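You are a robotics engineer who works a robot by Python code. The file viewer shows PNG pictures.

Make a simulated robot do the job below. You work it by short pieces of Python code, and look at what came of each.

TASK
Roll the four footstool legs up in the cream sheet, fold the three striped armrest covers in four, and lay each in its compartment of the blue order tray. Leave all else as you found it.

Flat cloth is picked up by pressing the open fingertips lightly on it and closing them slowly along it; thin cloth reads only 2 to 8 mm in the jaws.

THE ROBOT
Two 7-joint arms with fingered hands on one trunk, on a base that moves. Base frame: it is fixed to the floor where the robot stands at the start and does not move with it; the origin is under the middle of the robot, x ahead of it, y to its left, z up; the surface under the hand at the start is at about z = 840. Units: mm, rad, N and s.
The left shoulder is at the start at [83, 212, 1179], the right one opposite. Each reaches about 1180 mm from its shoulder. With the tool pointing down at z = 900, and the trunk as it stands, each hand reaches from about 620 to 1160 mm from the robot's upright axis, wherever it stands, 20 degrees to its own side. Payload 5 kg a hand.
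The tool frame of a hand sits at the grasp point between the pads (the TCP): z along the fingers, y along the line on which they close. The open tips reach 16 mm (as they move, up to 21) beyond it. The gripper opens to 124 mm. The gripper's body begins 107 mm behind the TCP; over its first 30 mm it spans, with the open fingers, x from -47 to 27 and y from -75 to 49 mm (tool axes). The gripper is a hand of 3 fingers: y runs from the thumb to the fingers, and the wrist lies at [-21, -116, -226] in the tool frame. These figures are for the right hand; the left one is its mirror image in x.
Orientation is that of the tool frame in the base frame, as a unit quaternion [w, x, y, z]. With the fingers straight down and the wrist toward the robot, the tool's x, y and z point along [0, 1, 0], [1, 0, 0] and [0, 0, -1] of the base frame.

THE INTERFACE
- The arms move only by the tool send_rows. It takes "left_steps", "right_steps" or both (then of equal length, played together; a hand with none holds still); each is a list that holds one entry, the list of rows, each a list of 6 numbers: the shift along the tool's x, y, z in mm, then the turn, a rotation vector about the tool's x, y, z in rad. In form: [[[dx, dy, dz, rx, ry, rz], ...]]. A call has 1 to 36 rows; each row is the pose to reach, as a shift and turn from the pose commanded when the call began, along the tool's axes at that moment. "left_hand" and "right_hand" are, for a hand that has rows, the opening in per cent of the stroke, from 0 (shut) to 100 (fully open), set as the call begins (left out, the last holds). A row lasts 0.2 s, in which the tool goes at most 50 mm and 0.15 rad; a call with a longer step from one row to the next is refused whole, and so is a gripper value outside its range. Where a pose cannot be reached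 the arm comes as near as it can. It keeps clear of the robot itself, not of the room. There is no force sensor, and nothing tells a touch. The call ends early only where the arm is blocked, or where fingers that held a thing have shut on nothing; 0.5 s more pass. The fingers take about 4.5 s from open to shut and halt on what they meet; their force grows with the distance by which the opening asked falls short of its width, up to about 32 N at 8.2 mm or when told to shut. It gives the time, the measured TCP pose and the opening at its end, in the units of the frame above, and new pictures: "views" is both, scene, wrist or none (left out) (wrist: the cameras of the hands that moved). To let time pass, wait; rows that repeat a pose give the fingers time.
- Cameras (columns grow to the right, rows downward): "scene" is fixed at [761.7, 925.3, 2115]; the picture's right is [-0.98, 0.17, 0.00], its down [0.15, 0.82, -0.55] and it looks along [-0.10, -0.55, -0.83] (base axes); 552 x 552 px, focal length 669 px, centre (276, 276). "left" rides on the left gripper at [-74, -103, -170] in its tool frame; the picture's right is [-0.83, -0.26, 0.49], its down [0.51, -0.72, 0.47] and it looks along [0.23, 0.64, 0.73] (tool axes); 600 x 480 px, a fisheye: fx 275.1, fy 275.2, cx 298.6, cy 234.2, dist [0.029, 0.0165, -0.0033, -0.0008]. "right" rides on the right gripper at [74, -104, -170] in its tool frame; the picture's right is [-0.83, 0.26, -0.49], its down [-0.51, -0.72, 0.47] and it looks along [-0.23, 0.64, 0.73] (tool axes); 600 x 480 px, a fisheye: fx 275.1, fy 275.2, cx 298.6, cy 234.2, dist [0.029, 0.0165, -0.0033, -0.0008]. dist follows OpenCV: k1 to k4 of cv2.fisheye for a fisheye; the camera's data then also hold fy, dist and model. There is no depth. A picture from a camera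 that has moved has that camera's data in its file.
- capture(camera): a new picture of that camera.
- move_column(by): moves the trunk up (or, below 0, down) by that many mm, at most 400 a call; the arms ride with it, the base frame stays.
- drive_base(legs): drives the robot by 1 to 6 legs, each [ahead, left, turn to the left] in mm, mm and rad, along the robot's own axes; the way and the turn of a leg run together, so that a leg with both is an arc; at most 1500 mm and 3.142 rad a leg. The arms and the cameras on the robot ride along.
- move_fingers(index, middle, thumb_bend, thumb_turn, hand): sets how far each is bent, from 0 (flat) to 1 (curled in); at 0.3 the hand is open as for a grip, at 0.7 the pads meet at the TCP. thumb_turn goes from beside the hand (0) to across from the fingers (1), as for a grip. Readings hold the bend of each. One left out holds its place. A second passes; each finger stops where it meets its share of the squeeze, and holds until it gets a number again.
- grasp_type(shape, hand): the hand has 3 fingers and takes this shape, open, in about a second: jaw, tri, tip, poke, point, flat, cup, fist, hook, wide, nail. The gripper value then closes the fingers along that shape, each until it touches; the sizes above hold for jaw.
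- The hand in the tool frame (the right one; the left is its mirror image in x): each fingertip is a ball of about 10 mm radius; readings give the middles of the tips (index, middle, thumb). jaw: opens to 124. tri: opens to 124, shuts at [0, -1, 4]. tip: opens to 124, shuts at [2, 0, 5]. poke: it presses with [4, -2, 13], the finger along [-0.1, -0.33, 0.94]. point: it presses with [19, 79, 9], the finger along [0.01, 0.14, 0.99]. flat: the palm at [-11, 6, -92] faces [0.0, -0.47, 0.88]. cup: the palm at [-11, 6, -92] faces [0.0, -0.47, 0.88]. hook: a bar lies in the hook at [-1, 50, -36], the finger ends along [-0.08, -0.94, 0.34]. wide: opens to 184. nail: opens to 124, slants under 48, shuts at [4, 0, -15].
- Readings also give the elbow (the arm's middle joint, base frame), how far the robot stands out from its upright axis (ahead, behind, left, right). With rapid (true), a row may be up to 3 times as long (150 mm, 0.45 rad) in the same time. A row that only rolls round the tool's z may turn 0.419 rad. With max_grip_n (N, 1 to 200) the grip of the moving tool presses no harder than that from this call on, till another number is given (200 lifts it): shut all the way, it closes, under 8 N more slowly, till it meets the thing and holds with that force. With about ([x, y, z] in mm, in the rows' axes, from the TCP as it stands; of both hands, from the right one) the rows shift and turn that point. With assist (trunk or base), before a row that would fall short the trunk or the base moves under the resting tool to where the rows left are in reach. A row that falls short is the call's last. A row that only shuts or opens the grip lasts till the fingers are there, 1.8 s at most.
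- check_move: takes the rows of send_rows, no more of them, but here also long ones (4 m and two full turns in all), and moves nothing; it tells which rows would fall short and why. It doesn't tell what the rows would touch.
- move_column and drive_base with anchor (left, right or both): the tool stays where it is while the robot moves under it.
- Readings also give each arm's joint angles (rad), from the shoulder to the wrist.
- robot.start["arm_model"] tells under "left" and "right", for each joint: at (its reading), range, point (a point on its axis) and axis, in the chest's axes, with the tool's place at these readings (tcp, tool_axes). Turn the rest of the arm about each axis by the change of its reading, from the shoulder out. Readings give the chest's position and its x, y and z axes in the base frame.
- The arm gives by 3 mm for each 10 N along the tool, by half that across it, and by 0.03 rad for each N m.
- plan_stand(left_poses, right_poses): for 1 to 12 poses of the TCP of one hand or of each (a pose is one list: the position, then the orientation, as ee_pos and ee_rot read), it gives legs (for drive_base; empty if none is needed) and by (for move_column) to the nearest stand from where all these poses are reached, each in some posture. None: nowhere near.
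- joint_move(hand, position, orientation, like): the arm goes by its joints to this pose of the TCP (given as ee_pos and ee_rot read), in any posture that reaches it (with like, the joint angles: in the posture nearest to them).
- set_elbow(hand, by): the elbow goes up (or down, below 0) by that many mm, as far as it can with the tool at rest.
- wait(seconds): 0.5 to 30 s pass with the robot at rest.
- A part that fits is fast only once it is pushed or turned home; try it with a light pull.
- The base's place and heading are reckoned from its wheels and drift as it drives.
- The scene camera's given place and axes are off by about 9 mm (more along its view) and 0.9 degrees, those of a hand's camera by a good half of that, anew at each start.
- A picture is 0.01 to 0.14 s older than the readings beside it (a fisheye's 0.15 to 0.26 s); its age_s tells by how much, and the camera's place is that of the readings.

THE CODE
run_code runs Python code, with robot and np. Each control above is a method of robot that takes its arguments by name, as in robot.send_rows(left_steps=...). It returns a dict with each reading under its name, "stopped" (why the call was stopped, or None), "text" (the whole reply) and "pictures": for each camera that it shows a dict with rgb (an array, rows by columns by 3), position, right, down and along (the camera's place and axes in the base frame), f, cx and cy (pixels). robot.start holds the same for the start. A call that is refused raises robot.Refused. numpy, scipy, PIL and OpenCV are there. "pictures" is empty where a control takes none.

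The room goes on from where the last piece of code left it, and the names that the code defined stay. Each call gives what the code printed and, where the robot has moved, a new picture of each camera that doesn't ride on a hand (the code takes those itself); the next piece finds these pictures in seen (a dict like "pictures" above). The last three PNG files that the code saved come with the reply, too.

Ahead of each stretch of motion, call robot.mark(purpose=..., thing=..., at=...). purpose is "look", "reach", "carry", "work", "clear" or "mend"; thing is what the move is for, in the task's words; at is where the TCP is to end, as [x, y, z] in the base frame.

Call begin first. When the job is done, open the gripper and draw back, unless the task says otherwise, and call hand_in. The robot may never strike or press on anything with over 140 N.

Request:
begin()

```text
The code runs in /workdir/runs/start0.
time_s: 0.0
left_ee_pos: [777.1, 231.3, 1013.5]
left_ee_rot: [0.002, 0.706, 0.708, 0.001]
left_gripper_width: 124.0
left_shape: jaw
left_bend: [0.3, 0.3, 0.3, 0.97]
left_fingertips: [[-9.3, 70.1, 4.1], [16.4, 71.8, 4.6], [-0.2, -72.1, 1.7]]
left_joint angles: [1.543, 0.764, -0.661, 1.934, 0.813, -1.691, 0.731]
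left_elbow: [401.2, 526.9, 1007.1]
right_ee_pos: [650.0, -286.5, 1067.8]
right_ee_rot: [0.002, 0.71, 0.705, 0.001]
right_gripper_width: 123.6
right_shape: jaw
right_bend: [0.3, 0.3, 0.3, 0.97]
right_fingertips: [[8.7, 70.8, 3.8], [-16.5, 71.9, 4.8], [0.2, -72.6, 2.0]]
right_joint angles: [1.52, 1.033, -0.557, 2.224, -2.089, 1.742, -2.295]
right_elbow: [316.0, -613.0, 1056.8]
trunk travel left (down, up): [-373.0, 190.0]
robot x, y, heading: [0.8, 1.2, -0.002]
stands out: [870.0, 280.0, 620.0, 710.0]
chest position: [65.7, 0.0, 1189.6]
chest axes: [[0.8543, 0.0, -0.5197], [0.0, 1.0, 0.0], [0.5197, 0.0, 0.8543]]
at 0 s; pictures: scene
```

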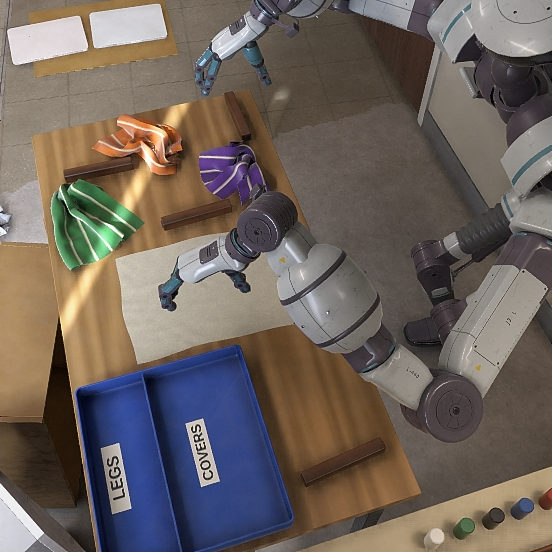

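```python
from PIL import Image
import cv2, json
print(robot.start.keys())
print(robot.start['text'])
print(robot.start['arm_model'])
def save(p,name,s=2):
    im=Image.fromarray(np.asarray(p['rgb']).astype(np.uint8)); im=im.resize((int(im.width*s),int(im.height*s)),Image.LANCZOS); im.save(name)
P={}
for c in ['scene','left','right']:
    r=robot.capture(camera=c)
    p=r['pictures'][c]; P[c]=p
    print(c,{k:v for k,v in p.items() if k!='rgb'})
    save(p,c+'.png',2.5 if c=='scene' else 2)
```

```text
dict_keys(['stopped', 'text', 'time_s', 'left_ee_pos', 'left_ee_rot', 'left_gripper_width', 'left_shape', 'left_bend', 'left_fingertips', 'left_joint angles', 'left_elbow', 'right_ee_pos', 'right_ee_rot', 'right_gripper_width', 'right_shape', 'right_bend', 'right_fingertips', 'right_joint angles', 'right_elbow', 'trunk travel left (down, up)', 'robot x, y, heading', 'stands out', 'chest position', 'chest axes', 'pictures', 'arm_model'])
time_s: 0.0
left_ee_pos: [777.1, 231.3, 1013.5]
left_ee_rot: [0.002, 0.706, 0.708, 0.001]
left_gripper_width: 124.0
left_shape: jaw
left_bend: [0.3, 0.3, 0.3, 0.97]
left_fingertips: [[-9.3, 70.1, 4.1], [16.4, 71.8, 4.6], [-0.2, -72.1, 1.7]]
left_joint angles: [1.543, 0.764, -0.661, 1.934, 0.813, -1.691, 0.731]
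left_elbow: [401.2, 526.9, 1007.1]
right_ee_pos: [650.0, -286.5, 1067.8]
right_ee_rot: [0.002, 0.71, 0.705, 0.001]
right_gripper_width: 123.6
right_shape: jaw
right_bend: [0.3, 0.3, 0.3, 0.97]
right_fingertips: [[8.7, 70.8, 3.8], [-16.5, 71.9, 4.8], [0.2, -72.6, 2.0]]
right_joint angles: [1.52, 1.033, -0.557, 2.224, -2.089, 1.742, -2.295]
right_elbow: [316.0, -613.0, 1056.8]
trunk travel left (down, up): [-373.0, 190.0]
robot x, y, heading: [0.8, 1.2, -0.002]
stands out: [870.0, 280.0, 620.0, 710.0]
chest position: [65.7, 0.0, 1189.6]
chest axes: [[0.8543, 0.0, -0.5197], [0.0, 1.0, 0.0], [0.5197, 0.0, 0.8543]]
{'left': {'at': [1.54252, 0.76411, -0.66148, 1.93435, 0.8142, -1.69087, 0.73164], 'range': [[-1.15192, 2.96706], [-0.40143, 2.56563], [-2.56563, 2.56563], [0.03491, 2.51327], [-2.86234, 2.86234], [-2.00713, 2.00713], [-3.00197, 3.00197]], 'point': [[20.0, 127.9, 0.0], [20.0, 211.7, 0.0], [123.6, 311.0, -2.9], [381.3, 526.8, 18.1], [434.0, 451.0, 131.0], [482.5, 252.7, 351.2], [533.6, 252.7, 331.0]], 'axis': [[0.0, -1.0, 0.0], [0.0282, 0.0, 0.9996], [-0.7217, -0.6919, 0.0204], [0.5284, -0.5697, -0.6295], [-0.1613, 0.6606, -0.7332], [-0.2433, -0.7466, -0.6191], [-0.9302, -0.0012, 0.367]], 'slides': [False, False, False, False, False, False, False], 'tcp': [699.0, 231.5, 219.3], 'tool_axes': [[-0.0025, 1.0, -0.0032], [0.8529, 0.0038, 0.522], [0.522, -0.0014, -0.8529]]}, 'right': {'at': [1.51966, 1.03323, -0.55693, 2.22268, -2.08916, 1.74201, -2.29441], 'range': [[-1.15192, 2.96706], [-0.40143, 2.56563], [-2.56563, 2.56563], [0.03491, 2.51327], [-2.86234, 2.86234], [-2.00713, 2.00713], [-3.00197, 3.00197]], 'point': [[20.0, -128.0, 0.0], [20.0, -211.7, 0.0], [93.4, -335.0, -3.8], [282.5, -612.9, 17.1], [319.9, -527.5, 129.2], [345.3, -306.4, 330.8], [396.5, -306.8, 310.8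]], 'axis': [[0.0, -1.0, 0.0], [-0.0511, 0.0, -0.9987], [0.5114, -0.8589, -0.0262], [-0.7012, -0.4347, 0.5651], [0.0846, 0.7363, 0.6713], [-0.2675, 0.6658, -0.6965], [0.9314, -0.0066, -0.364]], 'slides': [False, False, False, False, False, False, False], 'tcp': [562.3, -286.5, 199.6], 'tool_axes': [[0.0079, 1.0, 0.0022], [0.8512, -0.0079, 0.5248], [0.5248, -0.0023, -0.8512]]}}
scene {'position': array([ 761.7,  925.3, 2115. ]), 'right': array([-0.9847,  0.1744,  0.    ]), 'down': array([ 0.1451,  0.8192, -0.5548]), 'along': array([-0.0968, -0.5463, -0.832 ]), 'f': 669.4, 'cx': 276.0, 'cy': 276.0, 'age_s': 0.091}
left {'position': array([ 672.7,  157.1, 1184.1]), 'right': array([-0.257 , -0.8318, -0.4918]), 'down': array([-0.7224,  0.5034, -0.474 ]), 'along': array([ 0.6419,  0.2336, -0.7304]), 'f': 275.1, 'cx': 298.6, 'cy': 234.2, 'fy': 275.2, 'dist': array([ 0.029 ,  0.0165, -0.0033, -0.0008]), 'model': 'fisheye', 'age_s': 0.189}
right {'position': array([ 546.6, -210.6, 1238. ]), 'right': array([ 0.2526, -0.8309,  0.4957]), 'down': array([-0.7226, -0.5027, -0.4744]), 'along': array([ 0.6434, -0.2383, -0.7275]), 'f': 275.1, 'cx': 298.6, 'cy': 234.2, 'fy': 275.2, 'dist': array([ 0.029 ,  0.0165, -0.0033, -0.0008]), 'model': 'fisheye', 'age_s': 0.215}
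at 0 s; pictures: scene.png, left.png, right.png
```

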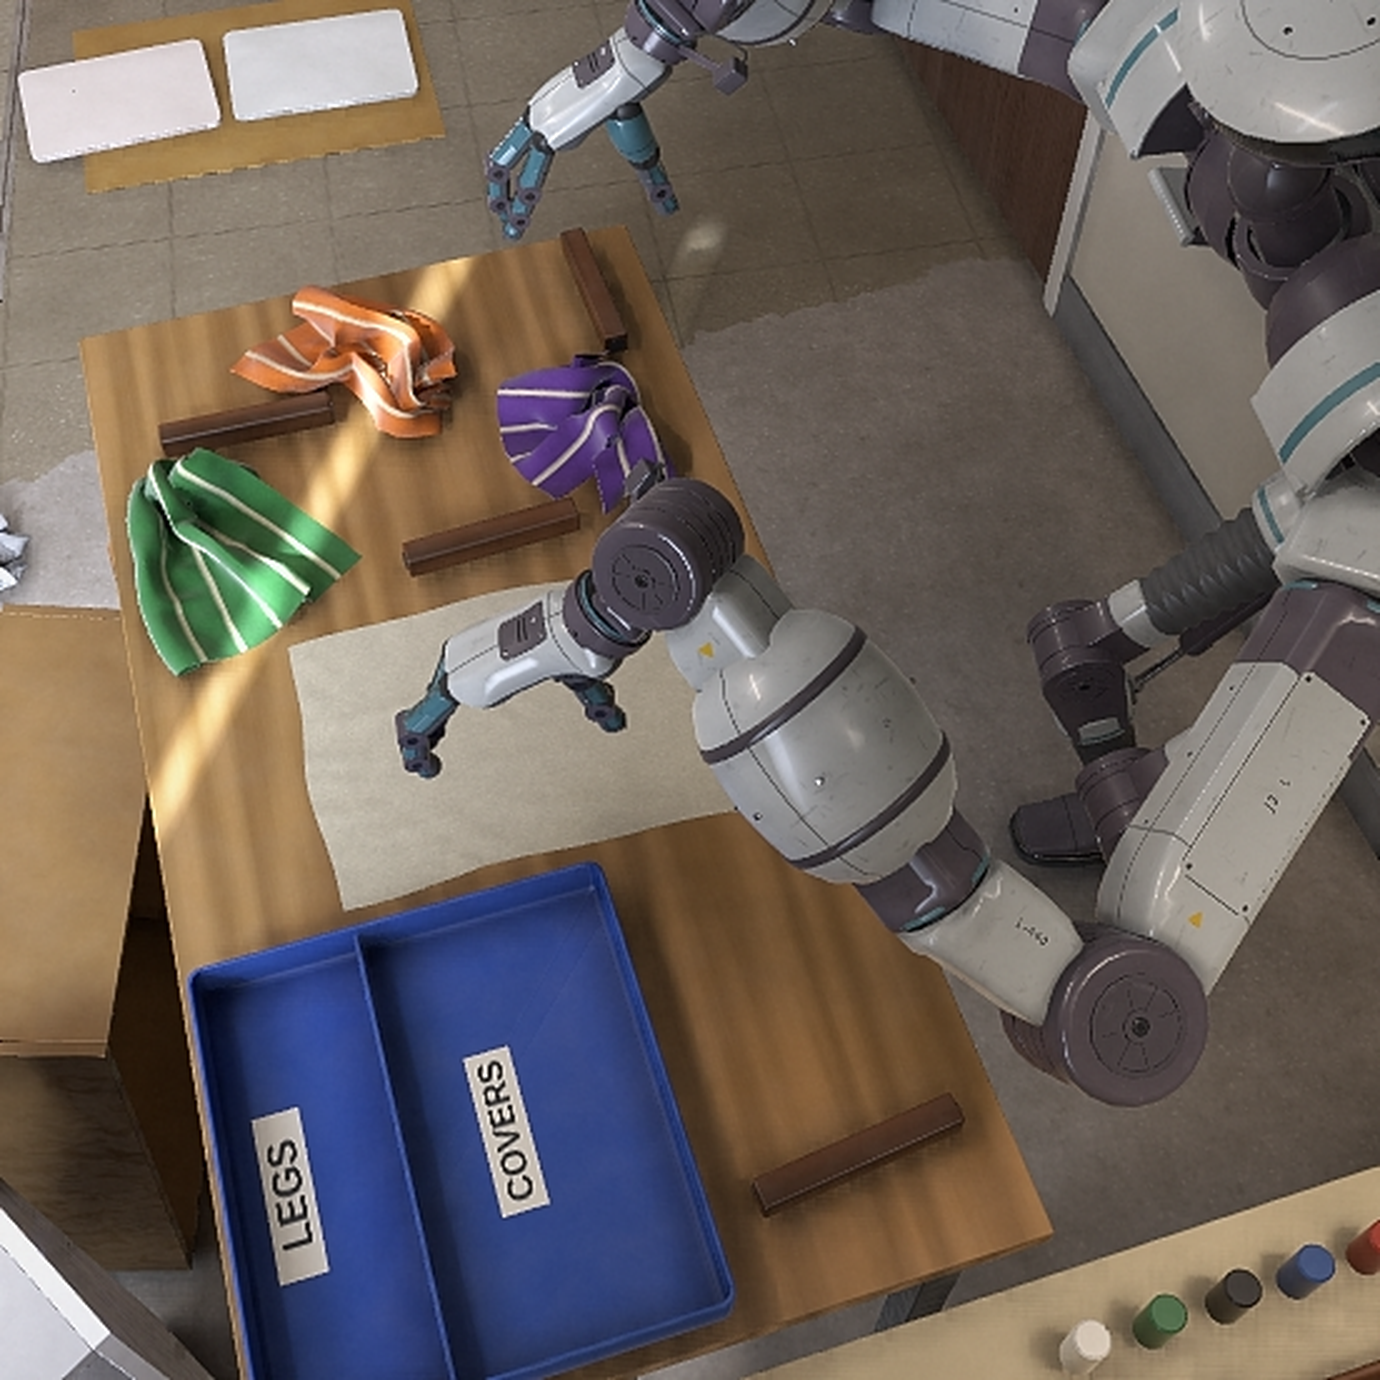

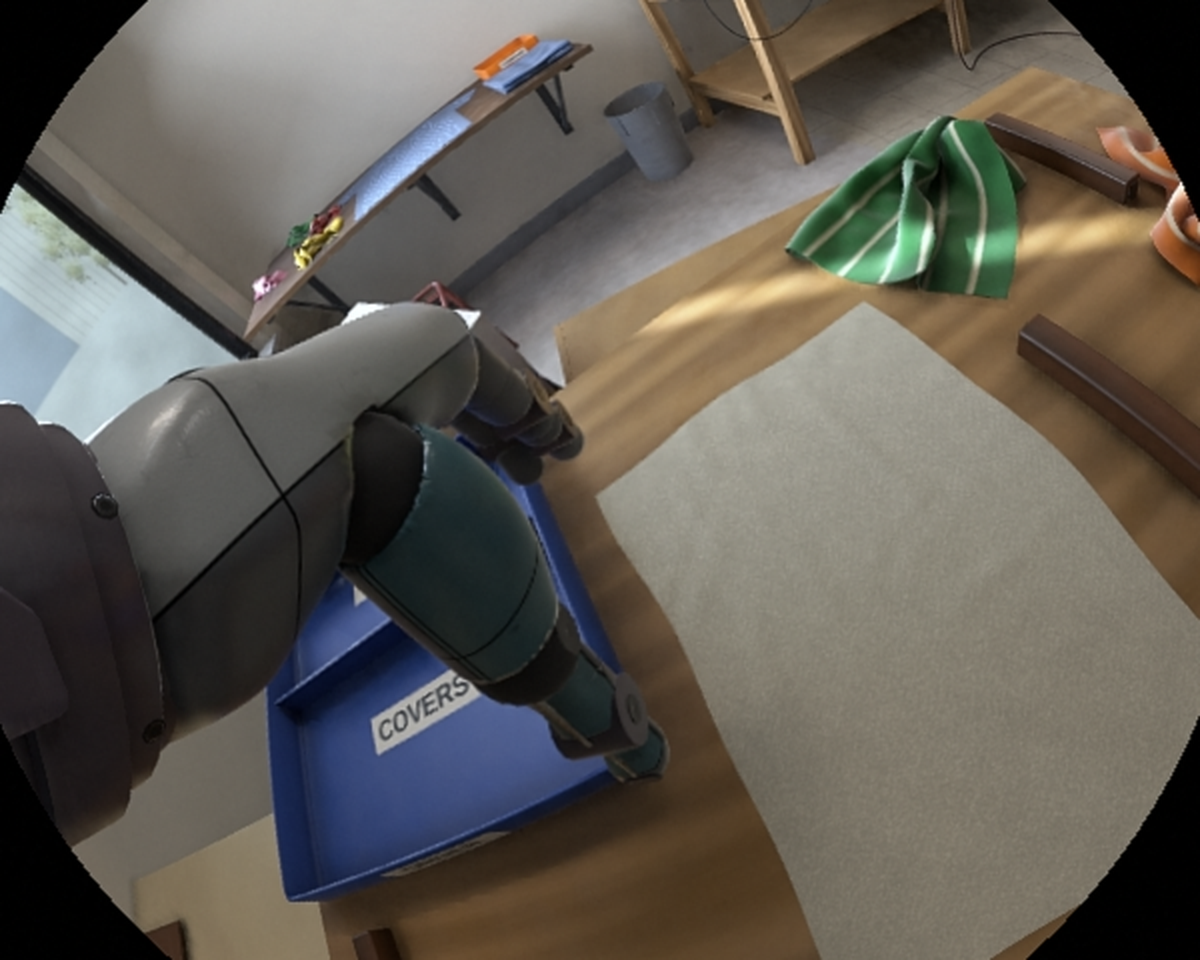

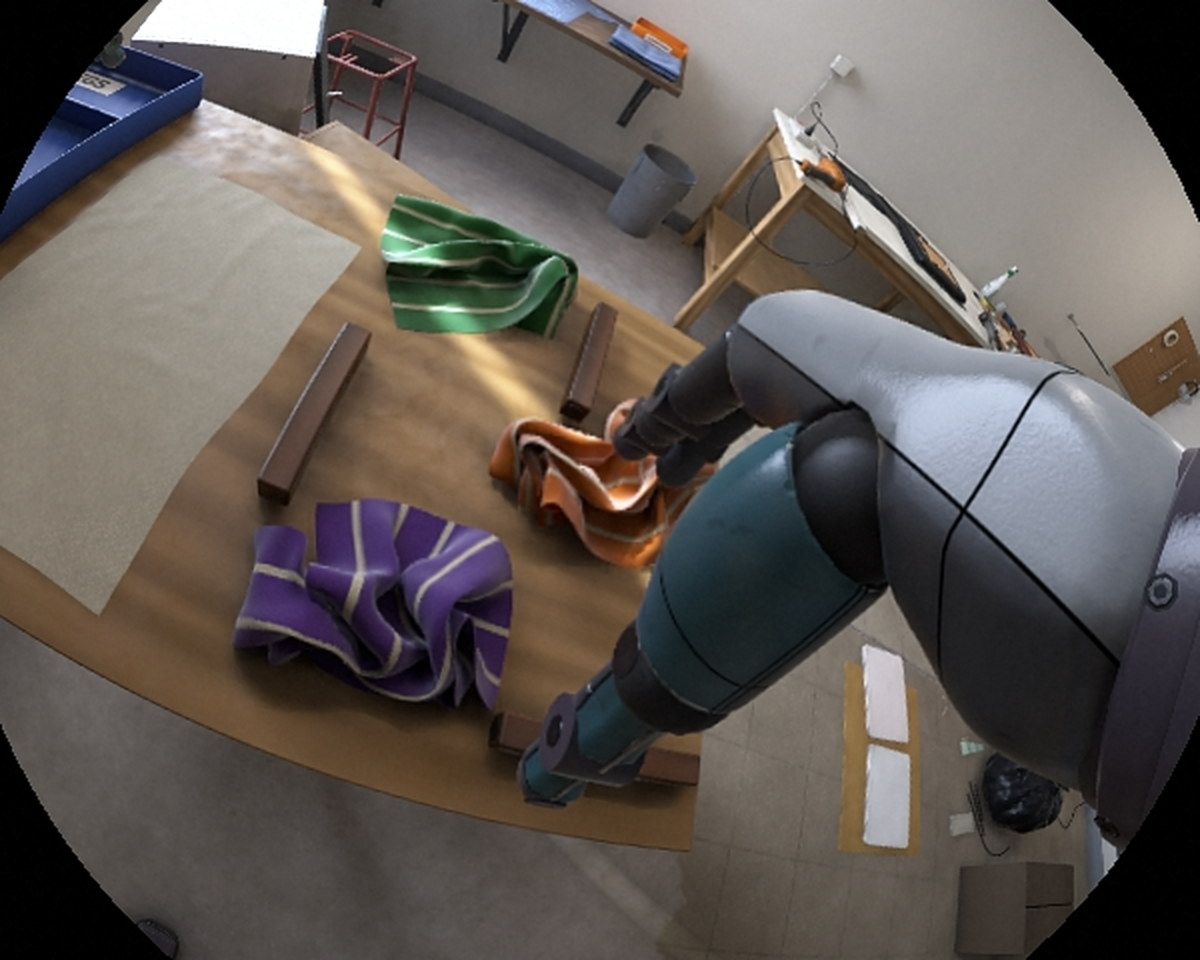

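```python
from scipy.spatial.transform import Rotation as Rot
from PIL import ImageDraw
def proj(p,X):
    X=np.asarray(X,float); d=X-p['position']
    x=d@p['right']; y=d@p['down']; z=d@p['along']
    if p.get('model')=='fisheye':
        r=np.hypot(x,y); th=np.arctan2(r,z); k=p['dist']
        td=th*(1+k[0]*th**2+k[1]*th**4+k[2]*th**6+k[3]*th**8)
        s=td/np.maximum(r,1e-9)
        u=p['cx']+p['f']*x*s; v=p['cy']+p['fy']*y*s
        u=np.where(th>1.5,-1e4,u)
        return np.stack([u,v],-1)
    return np.stack([p['cx']+p['f']*x/z,p['cy']+p['f']*y/z],-1)
def ray(p,u,v):
    if p.get('model')=='fisheye':
        a=(u-p['cx'])/p['f']; b=(v-p['cy'])/p['fy']; td=np.hypot(a,b); k=p['dist']; th=td
        for i in range(20):
            th=td/(1+k[0]*th**2+k[1]*th**4+k[2]*th**6+k[3]*th**8)
        s=np.sin(th)/max(td,1e-9); d=a*s*p['right']+b*s*p['down']+np.cos(th)*p['along']
    else:
        d=(u-p['cx'])/p['f']*p['right']+(v-p['cy'])/p['f']*p['down']+p['along']
    return d/np.linalg.norm(d)
def unp(p,u,v,z=840):
    d=ray(p,u,v); t=(z-p['position'][2])/d[2]; return p['position']+t*d
def tri(obs):
    A=np.zeros((3,3));b=np.zeros(3)
    for p,u,v in obs:
        d=ray(p,u,v); M=np.eye(3)-np.outer(d,d); A+=M; b+=M@p['position']
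    X=np.linalg.solve(A,b)
    res=[float(np.linalg.norm(np.cross(X-p['position'],ray(p,u,v)))) for p,u,v in obs]
    return X.round(1),np.round(res,1)
def ortho(p,name=None,xr=(400,1150),yr=(-520,820),z=840,s=1.0,grid=50):
    # up = +x, left = +y
    xs=np.arange(xr[1],xr[0],-1/s); ys=np.arange(yr[1],yr[0],-1/s)
    Y,X=np.meshgrid(ys,xs); W=np.stack([X,Y,np.full_like(X,z)],-1)
    uv=proj(p,W).astype(np.float32)
    im=cv2.remap(np.asarray(p['rgb']).astype(np.uint8),uv[...,0],uv[...,1],cv2.INTER_CUBIC)
    I=Image.fromarray(im)
    if grid:
        d=ImageDraw.Draw(I,'RGBA')
        for x in range(int(np.ceil(xr[0]/grid))*grid,int(xr[1])+1,grid):
            v=(xr[1]-x)*s; d.line([(0,v),(I.width,v)],fill=(255,255,255,70 if x%100==0 else 35)); d.text((2,v-11),str(x),fill=(255,255,0,255))
        for y in range(int(np.ceil(yr[0]/grid))*grid,int(yr[1])+1,grid):
            u=(yr[1]-y)*s; d.line([(u,0),(u,I.height)],fill=(255,255,255,70 if y%100==0 else 35)); d.text((u+2,2),str(y),fill=(255,255,0,255))
    if name: I.save(name)
    return I
ortho(P['scene'],'o1.png');ortho(P['left'],'o2.png');ortho(P['right'],'o3.png')
```

```text
at 0 s; pictures: o1.png, o2.png, o3.png
```

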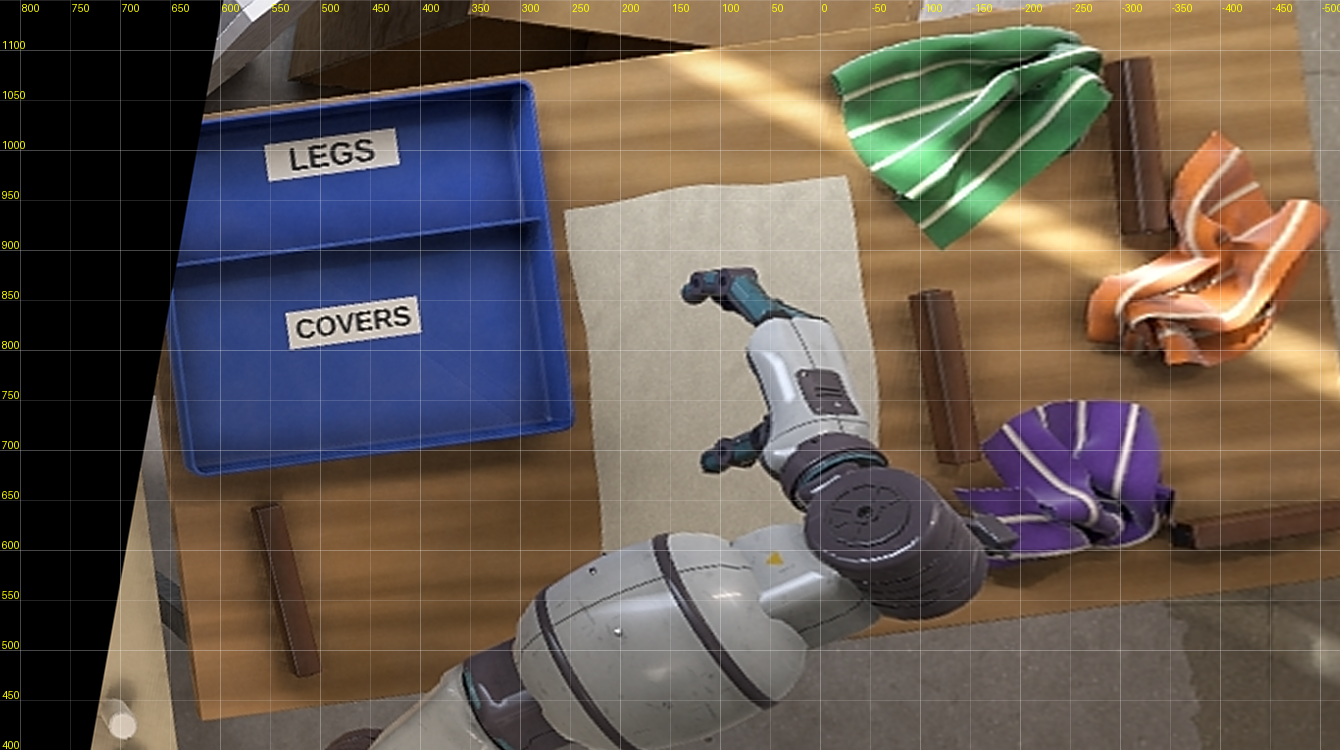

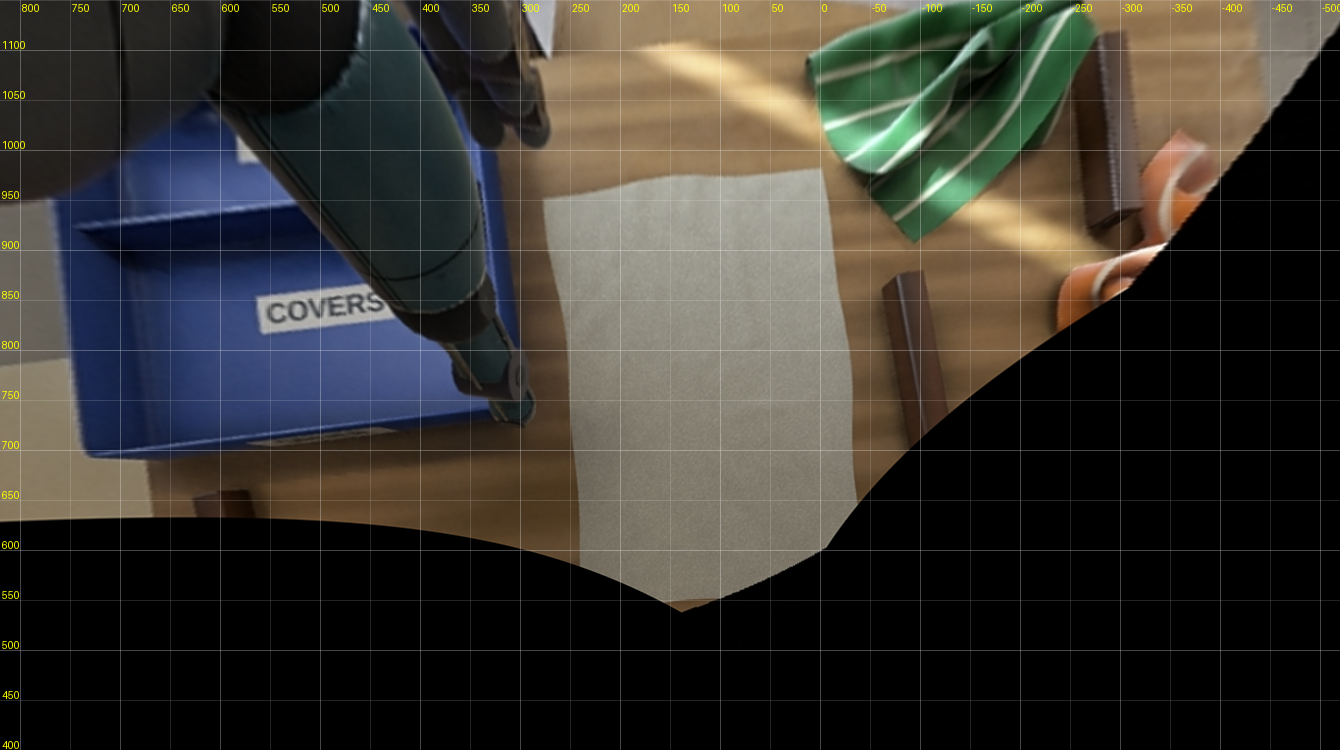

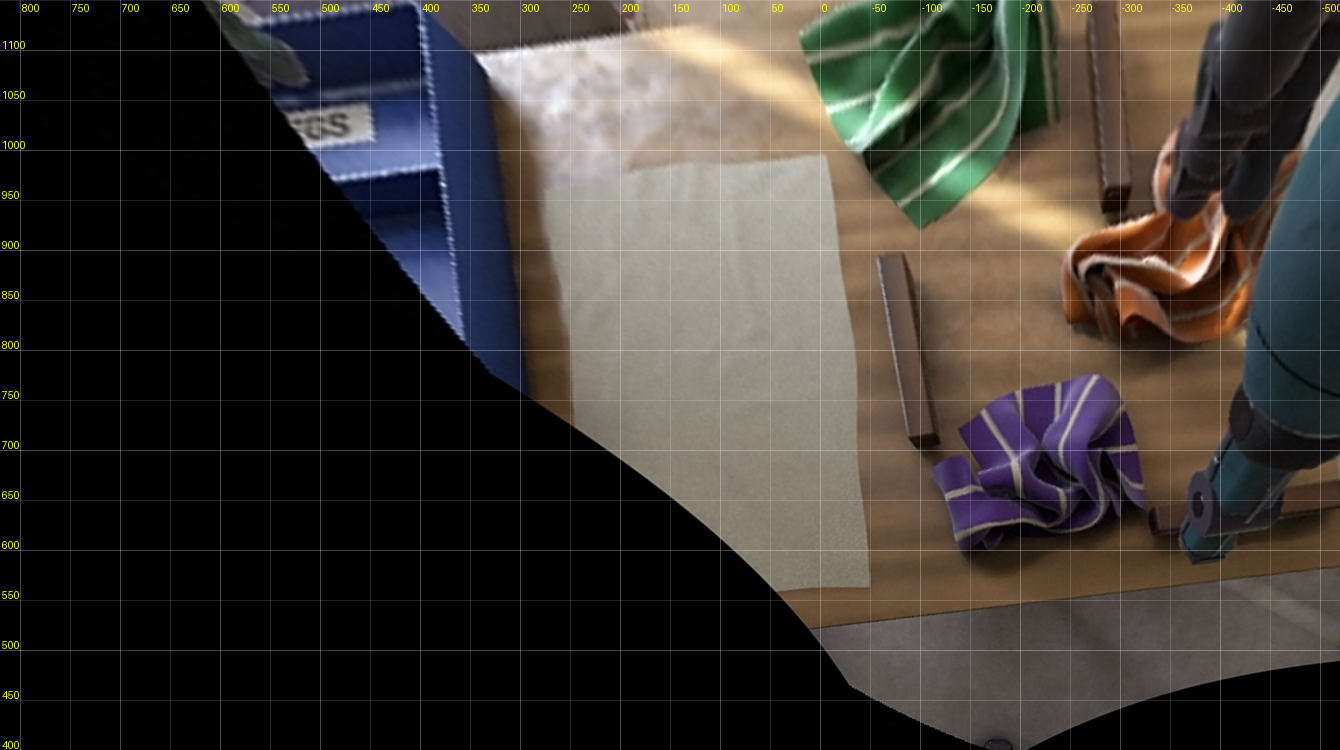

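```python
def crop(p,box,name=None,s=None,step=20,pts=None):
    u0,v0,u1,v1=box
    if s is None: s=max(1,int(1200/max(u1-u0,v1-v0)))
    im=Image.fromarray(np.asarray(p['rgb']).astype(np.uint8)).crop(box).resize(((u1-u0)*s,(v1-v0)*s),Image.BICUBIC)
    d=ImageDraw.Draw(im,'RGBA')
    if step:
        for u in range((u0//step+1)*step,u1,step):
            d.line([((u-u0+.5)*s,0),((u-u0+.5)*s,im.height)],fill=(255,255,255,45)); d.text(((u-u0+.5)*s+2,2),str(u),fill=(255,255,0,255))
        for v in range((v0//step+1)*step,v1,step):
            d.line([(0,(v-v0+.5)*s),(im.width,(v-v0+.5)*s)],fill=(255,255,255,45)); d.text((2,(v-v0+.5)*s-11),str(v),fill=(255,255,0,255))
    if pts is not None:
        for X in pts:
            u,v=proj(p,X); a=(u-u0+.5)*s;b=(v-v0+.5)*s; d.ellipse([a-4,b-4,a+4,b+4],outline=(255,0,0,255),width=2)
    if name: im.save(name)
    return im
def Rq(q): return Rot.from_quat([q[1],q[2],q[3],q[0]])
def qR(R):
    q=R.as_quat(); return [q[3],q[0],q[1],q[2]]
S=robot.start
def tips(r,h): return np.array(r[h+'_ee_pos'])+Rq(r[h+'_ee_rot']).apply(np.array(r[h+'_fingertips']))
T=np.vstack([tips(S,'left'),tips(S,'right')])
crop(P['scene'],(20,40,300,320),'c1.png',s=5,pts=T)
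crop(P['right'],(0,20,380,440),'c2.png',s=3,pts=T)
crop(P['left'],(250,20,600,480),'c3.png',s=3,pts=T)
print(T)
```

```text
[[ 847.24277422  222.19278367 1009.71056262]
 [ 848.87225081  247.89676505 1009.18127298]
 [ 705.00871967  230.89343136 1011.49450688]
 [ 720.87519843 -278.30578626 1064.28843207]
 [ 721.80123201 -303.51433061 1063.32835196]
 [ 577.41235004 -285.79001428 1065.49153856]]
at 0 s; pictures: c1.png, c2.png, c3.png
```

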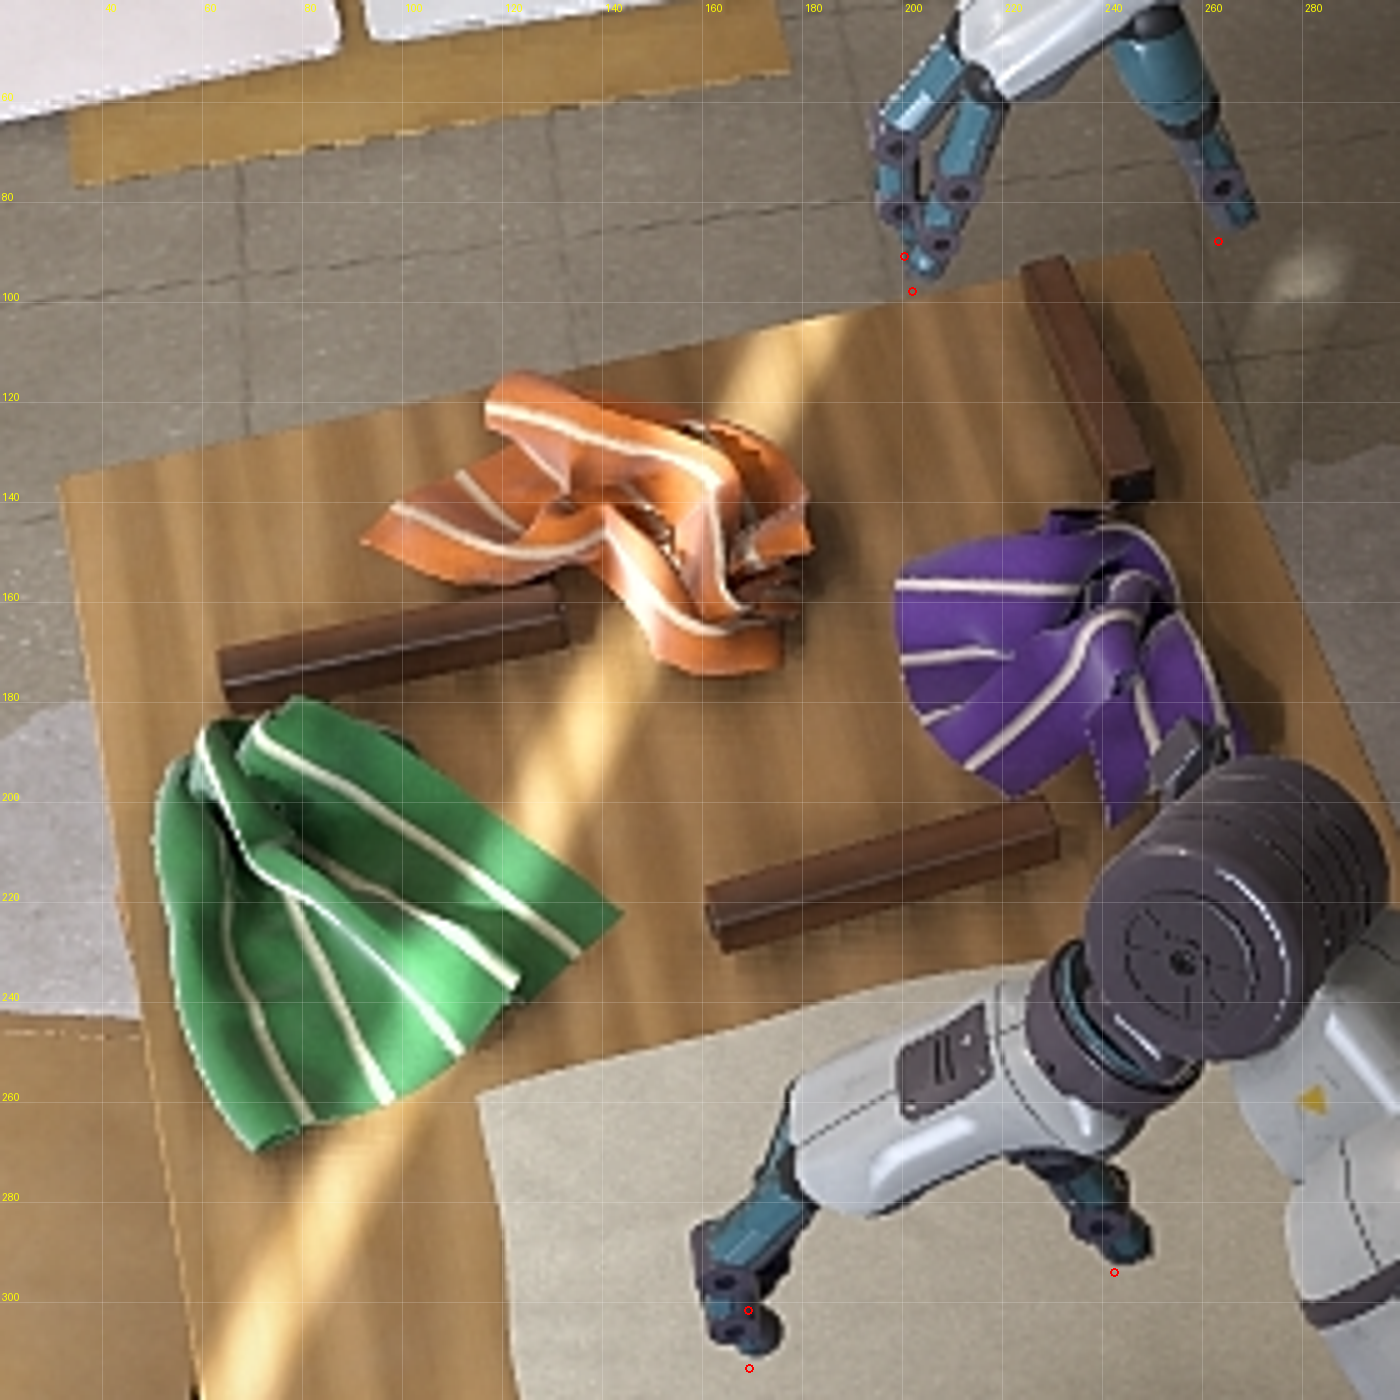

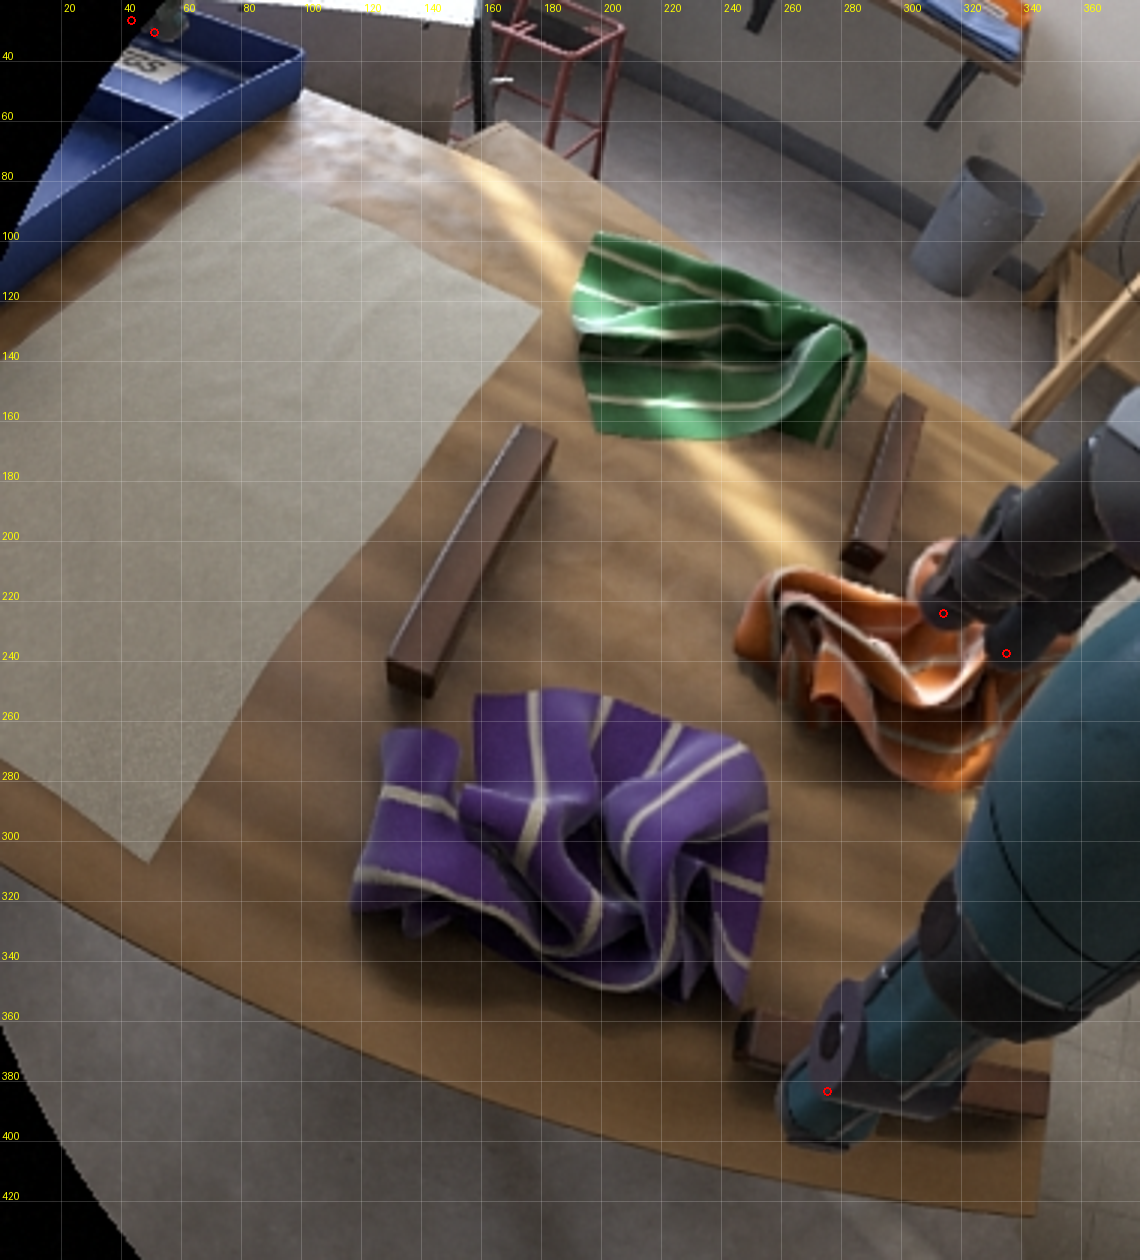

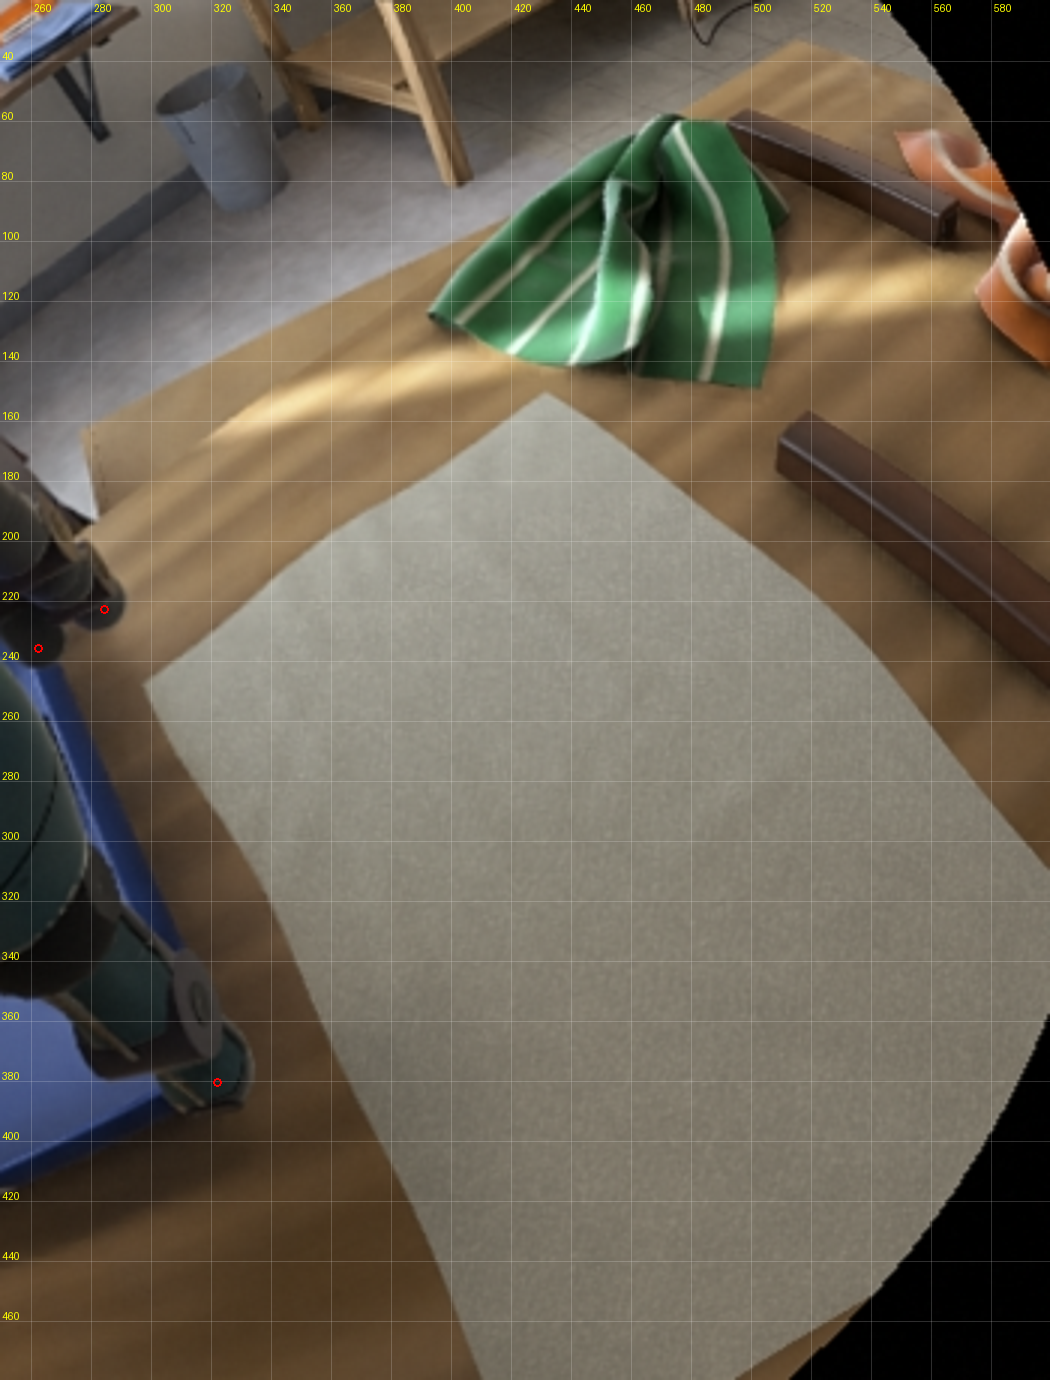

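```python
from scipy.optimize import least_squares
def corr(p,c):
    # c: dpos(3) in camera axes, rotvec(3) in camera axes
    q=dict(p); M=np.stack([p['right'],p['down'],p['along']],1)
    q['position']=p['position']+M@c[:3]
    M2=M@Rot.from_rotvec(c[3:]).as_matrix()
    q['right'],q['down'],q['along']=M2.T
    return q
pts={'A':{'scene':(114.7,258.7),'right':(179.8,123.5),'left':(431.5,150.2)},
'B':{'scene':(136.7,363.5),'left':(296.8,247.8)},
'C':{'scene':(144.3,221.9),'left':(503.5,148.8),'right':(197.5,163.5)},
'D':{'scene':(70.5,269.7),'left':(392.2,124.8),'right':(198.2,96.8)},
'E':{'scene':(249.3,89.7),'right':(344.8,425.2)},
'F':{'scene':(31.3,135.1),'left':(516.2,32.5)}}
hz={'A':(1,1),'B':(1,1),'C':(3,3),'D':(5,5),'E':(0,.5),'F':(0,.5)}
known=[('scene',T[3],(205.1,91.9),1.5),('scene',T[5],(267.1,81.5),1.5),('scene',T[2],(245.1,287.5),1.5),('scene',T[1],(170.9,306.1),1.5),
('left',T[0],(282.8,220.5),2),('left',T[1],(262.2,233.8),2),('left',T[2],(320.2,377.8),4),
('right',T[3],(314.5,220.5),2),('right',T[4],(336.2,234.5),2),('right',T[5],(273.5,387.2),4)]
names=list(pts); cams=['scene','left','right']
def res(x):
    C={c:corr(P[c],x[6*i:6*i+6]) for i,c in enumerate(cams)}; zt=x[18]; X=x[19:].reshape(-1,3); r=[]
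    r+=list(x[:3]/[6,6,10])+list(x[3:6]/.011)
    for i in (6,12): r+=list(x[i:i+3]/4)+list(x[i+3:i+6]/.008)
    r.append((zt-840)/8)
    for n,Xi in zip(names,X):
        for c,uv in pts[n].items(): r+=list((proj(C[c],Xi)-uv)/.7)
        r.append((Xi[2]-zt-hz[n][0])/hz[n][1])
    for c,Xk,uv,s in known: r+=list((proj(C[c],Xk)-uv)/s)
    return np.array(r)
x0=np.r_[np.zeros(18),840,np.concatenate([unp(P['scene'],*pts[n]['scene']) for n in names])]
sol=least_squares(res,x0,x_scale=np.r_[([1]*3+[.002]*3)*3,np.ones(19)])
print(sol.cost,sol.x[:18].reshape(3,6).round(4),sol.x[18]); print(sol.x[19:].reshape(-1,3).round(1)); print(res(sol.x).round(1))
CAL={c:sol.x[6*i:6*i+6] for i,c in enumerate(cams)}
ZT=sol.x[18]
Pc={c:corr(P[c],CAL[c]) for c in cams}
ortho(Pc['scene'],'o1.png',xr=(400,1200),yr=(-560,740),z=ZT);ortho(Pc['left'],'o2.png',xr=(400,1200),yr=(-560,740),z=ZT);ortho(Pc['right'],'o3.png',xr=(400,1200),yr=(-560,740),z=ZT)
```

```text
10.7492266545172 [[-8.8720e-01  5.6939e+00 -8.5748e+00 -5.5000e-03 -2.2000e-03 -3.5000e-03]
 [ 1.6800e-01  9.7320e-01 -3.4557e+00  2.2000e-03  5.2000e-03 -1.2500e-02]
 [ 1.4540e+00  2.0886e+00  4.1869e+00 -5.0000e-04 -1.1900e-02 -6.4000e-03]] 841.7417014613496
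[[ 982.    -5.5  842.5]
 [ 946.8  273.8  843. ]
 [ 906.7  -98.9  845.1]
 [1081.4   14.8  851.9]
 [ 587.  -524.9  841.7]
 [1183.7 -447.7  841.7]]
[-0.1  0.9 -0.9 -0.5 -0.2 -0.3  0.   0.2 -0.9  0.3  0.7 -1.6  0.4  0.5
  1.  -0.1 -1.5 -0.8  0.2 -0.1  0.1 -0.1 -0.7  0.5  0.  -0.2  0.   0.4
  0.3 -0.1  0.2  0.2  0.7  0.2 -0.5 -0.   0.2  0.1 -0.4 -0.1 -0.1 -0.3
 -0.6  0.8  1.   0.3 -0.8 -0.3 -0.3 -0.1  0.2 -0.5 -0.4  0.2 -0.  -0.2
  0.1 -0.9  0.6 -0.4 -0.2  0.8 -0.1  0.1  0.9 -0.5  0.5 -0.5 -0.1  0.7
  0.5  0.6  0.4  0.2 -0.9]
at 0 s; pictures: o1.png, o2.png, o3.png
```

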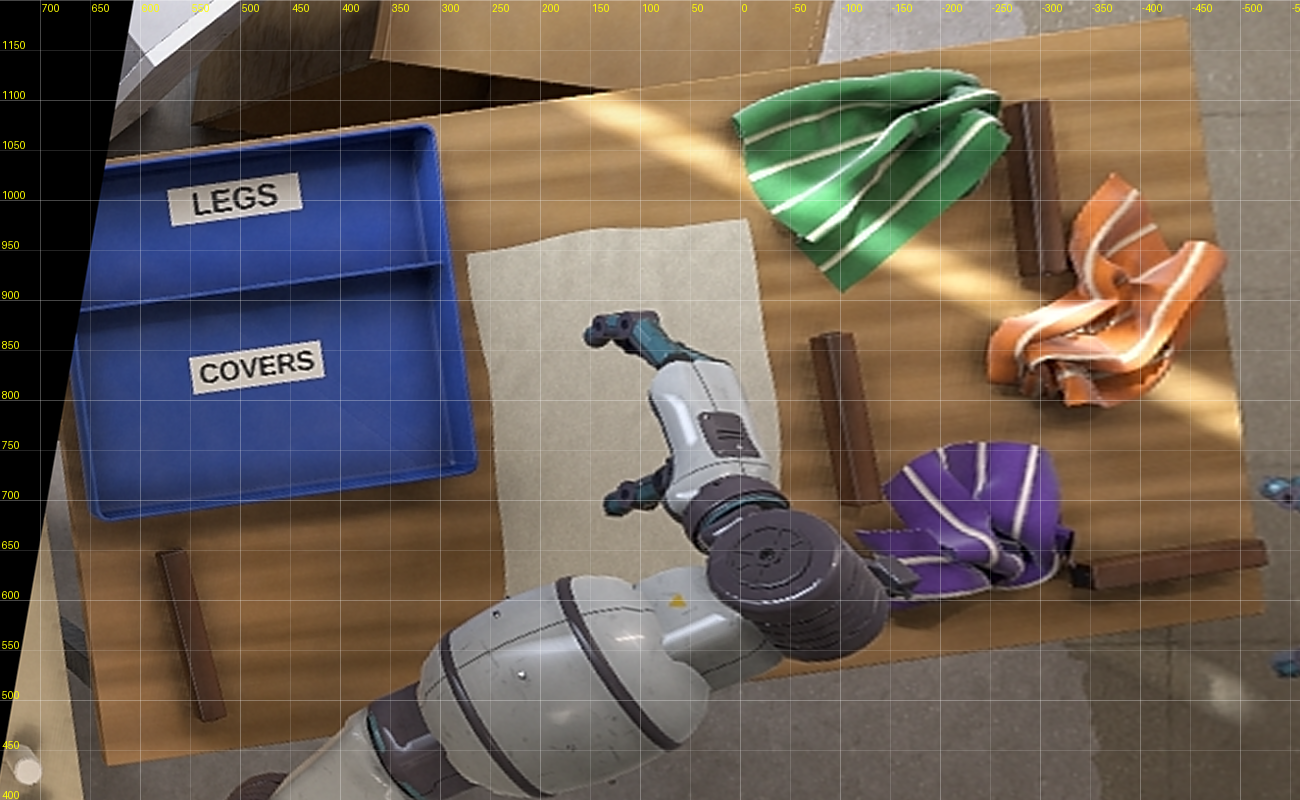

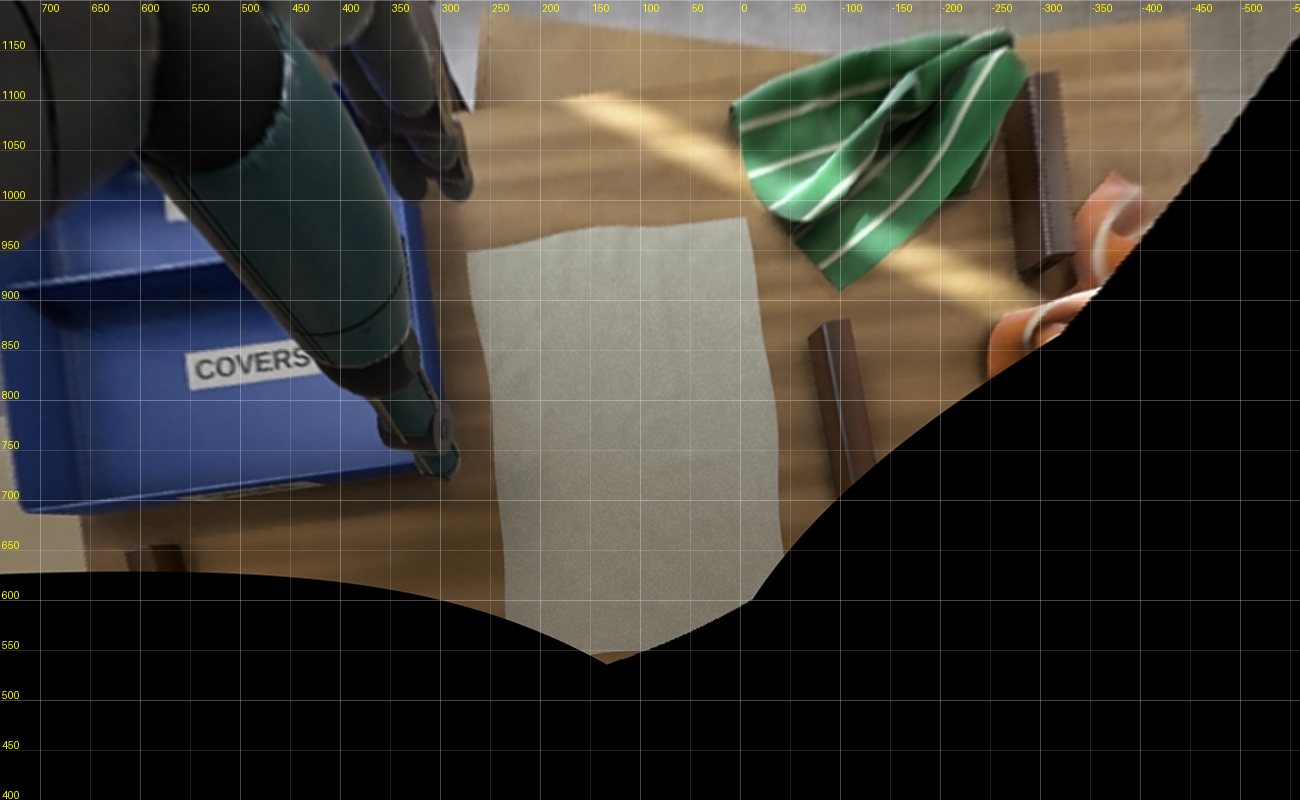

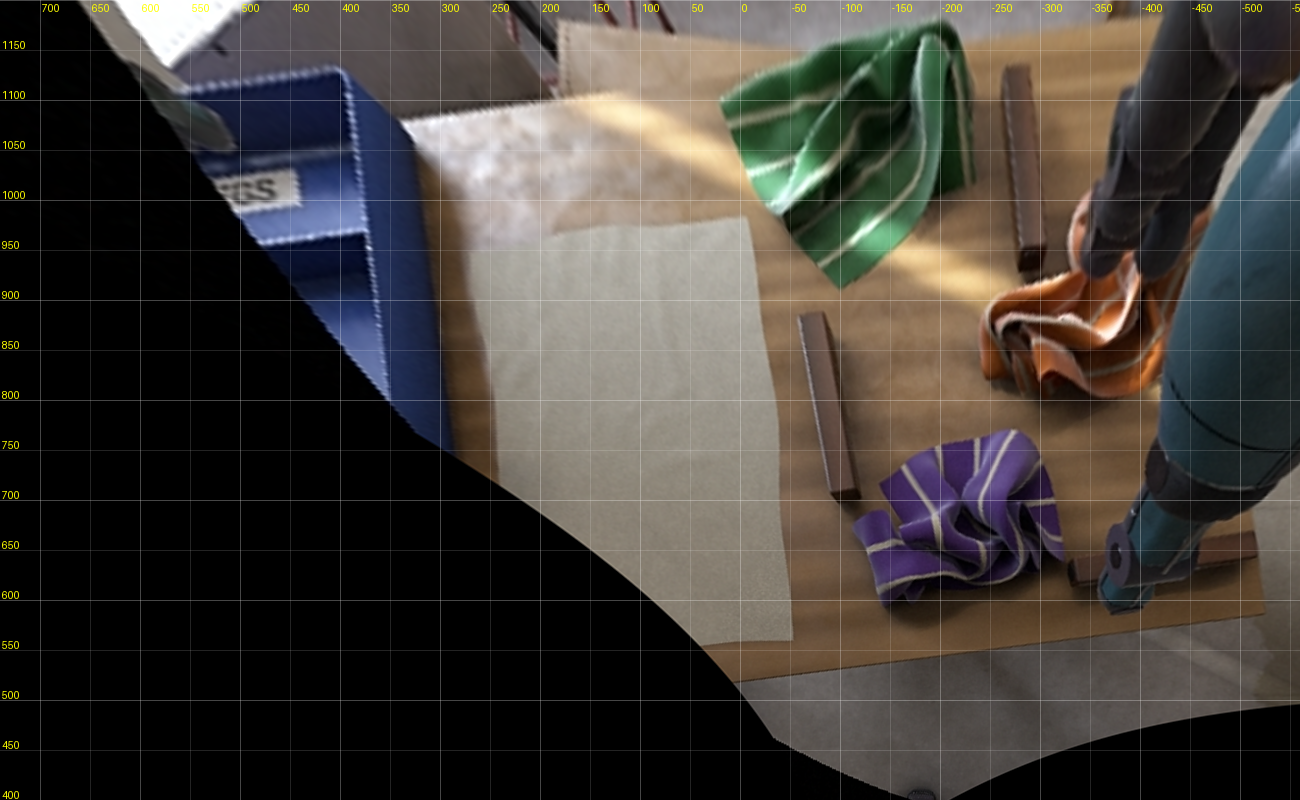

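```python
def hcat(ims,name):
    W=sum(i.width for i in ims);H=max(i.height for i in ims); o=Image.new('RGB',(W,H)); x=0
    for i in ims: o.paste(i,(x,0)); x+=i.width
    o.save(name)
def vcat(ims,name):
    W=max(i.width for i in ims);H=sum(i.height for i in ims); o=Image.new('RGB',(W,H)); x=0
    for i in ims: o.paste(i,(0,x)); x+=i.height
    o.save(name)
z=ZT+24
hcat([ortho(Pc[c],xr=(670,900),yr=(-150,-40),z=z,s=4,grid=20) for c in cams],'o1.png')
hcat([ortho(Pc[c],xr=(900,1130),yr=(-340,-230),z=z,s=4,grid=20) for c in cams],'o2.png')
vcat([ortho(Pc[c],xr=(590,690),yr=(-540,-290),z=z,s=4,grid=20) for c in ['scene','right']]+[ortho(Pc['scene'],xr=(460,680),yr=(490,620),z=z,s=3,grid=20)],'o3.png')
```

```text
at 0 s; pictures: o1.png, o2.png, o3.png
```

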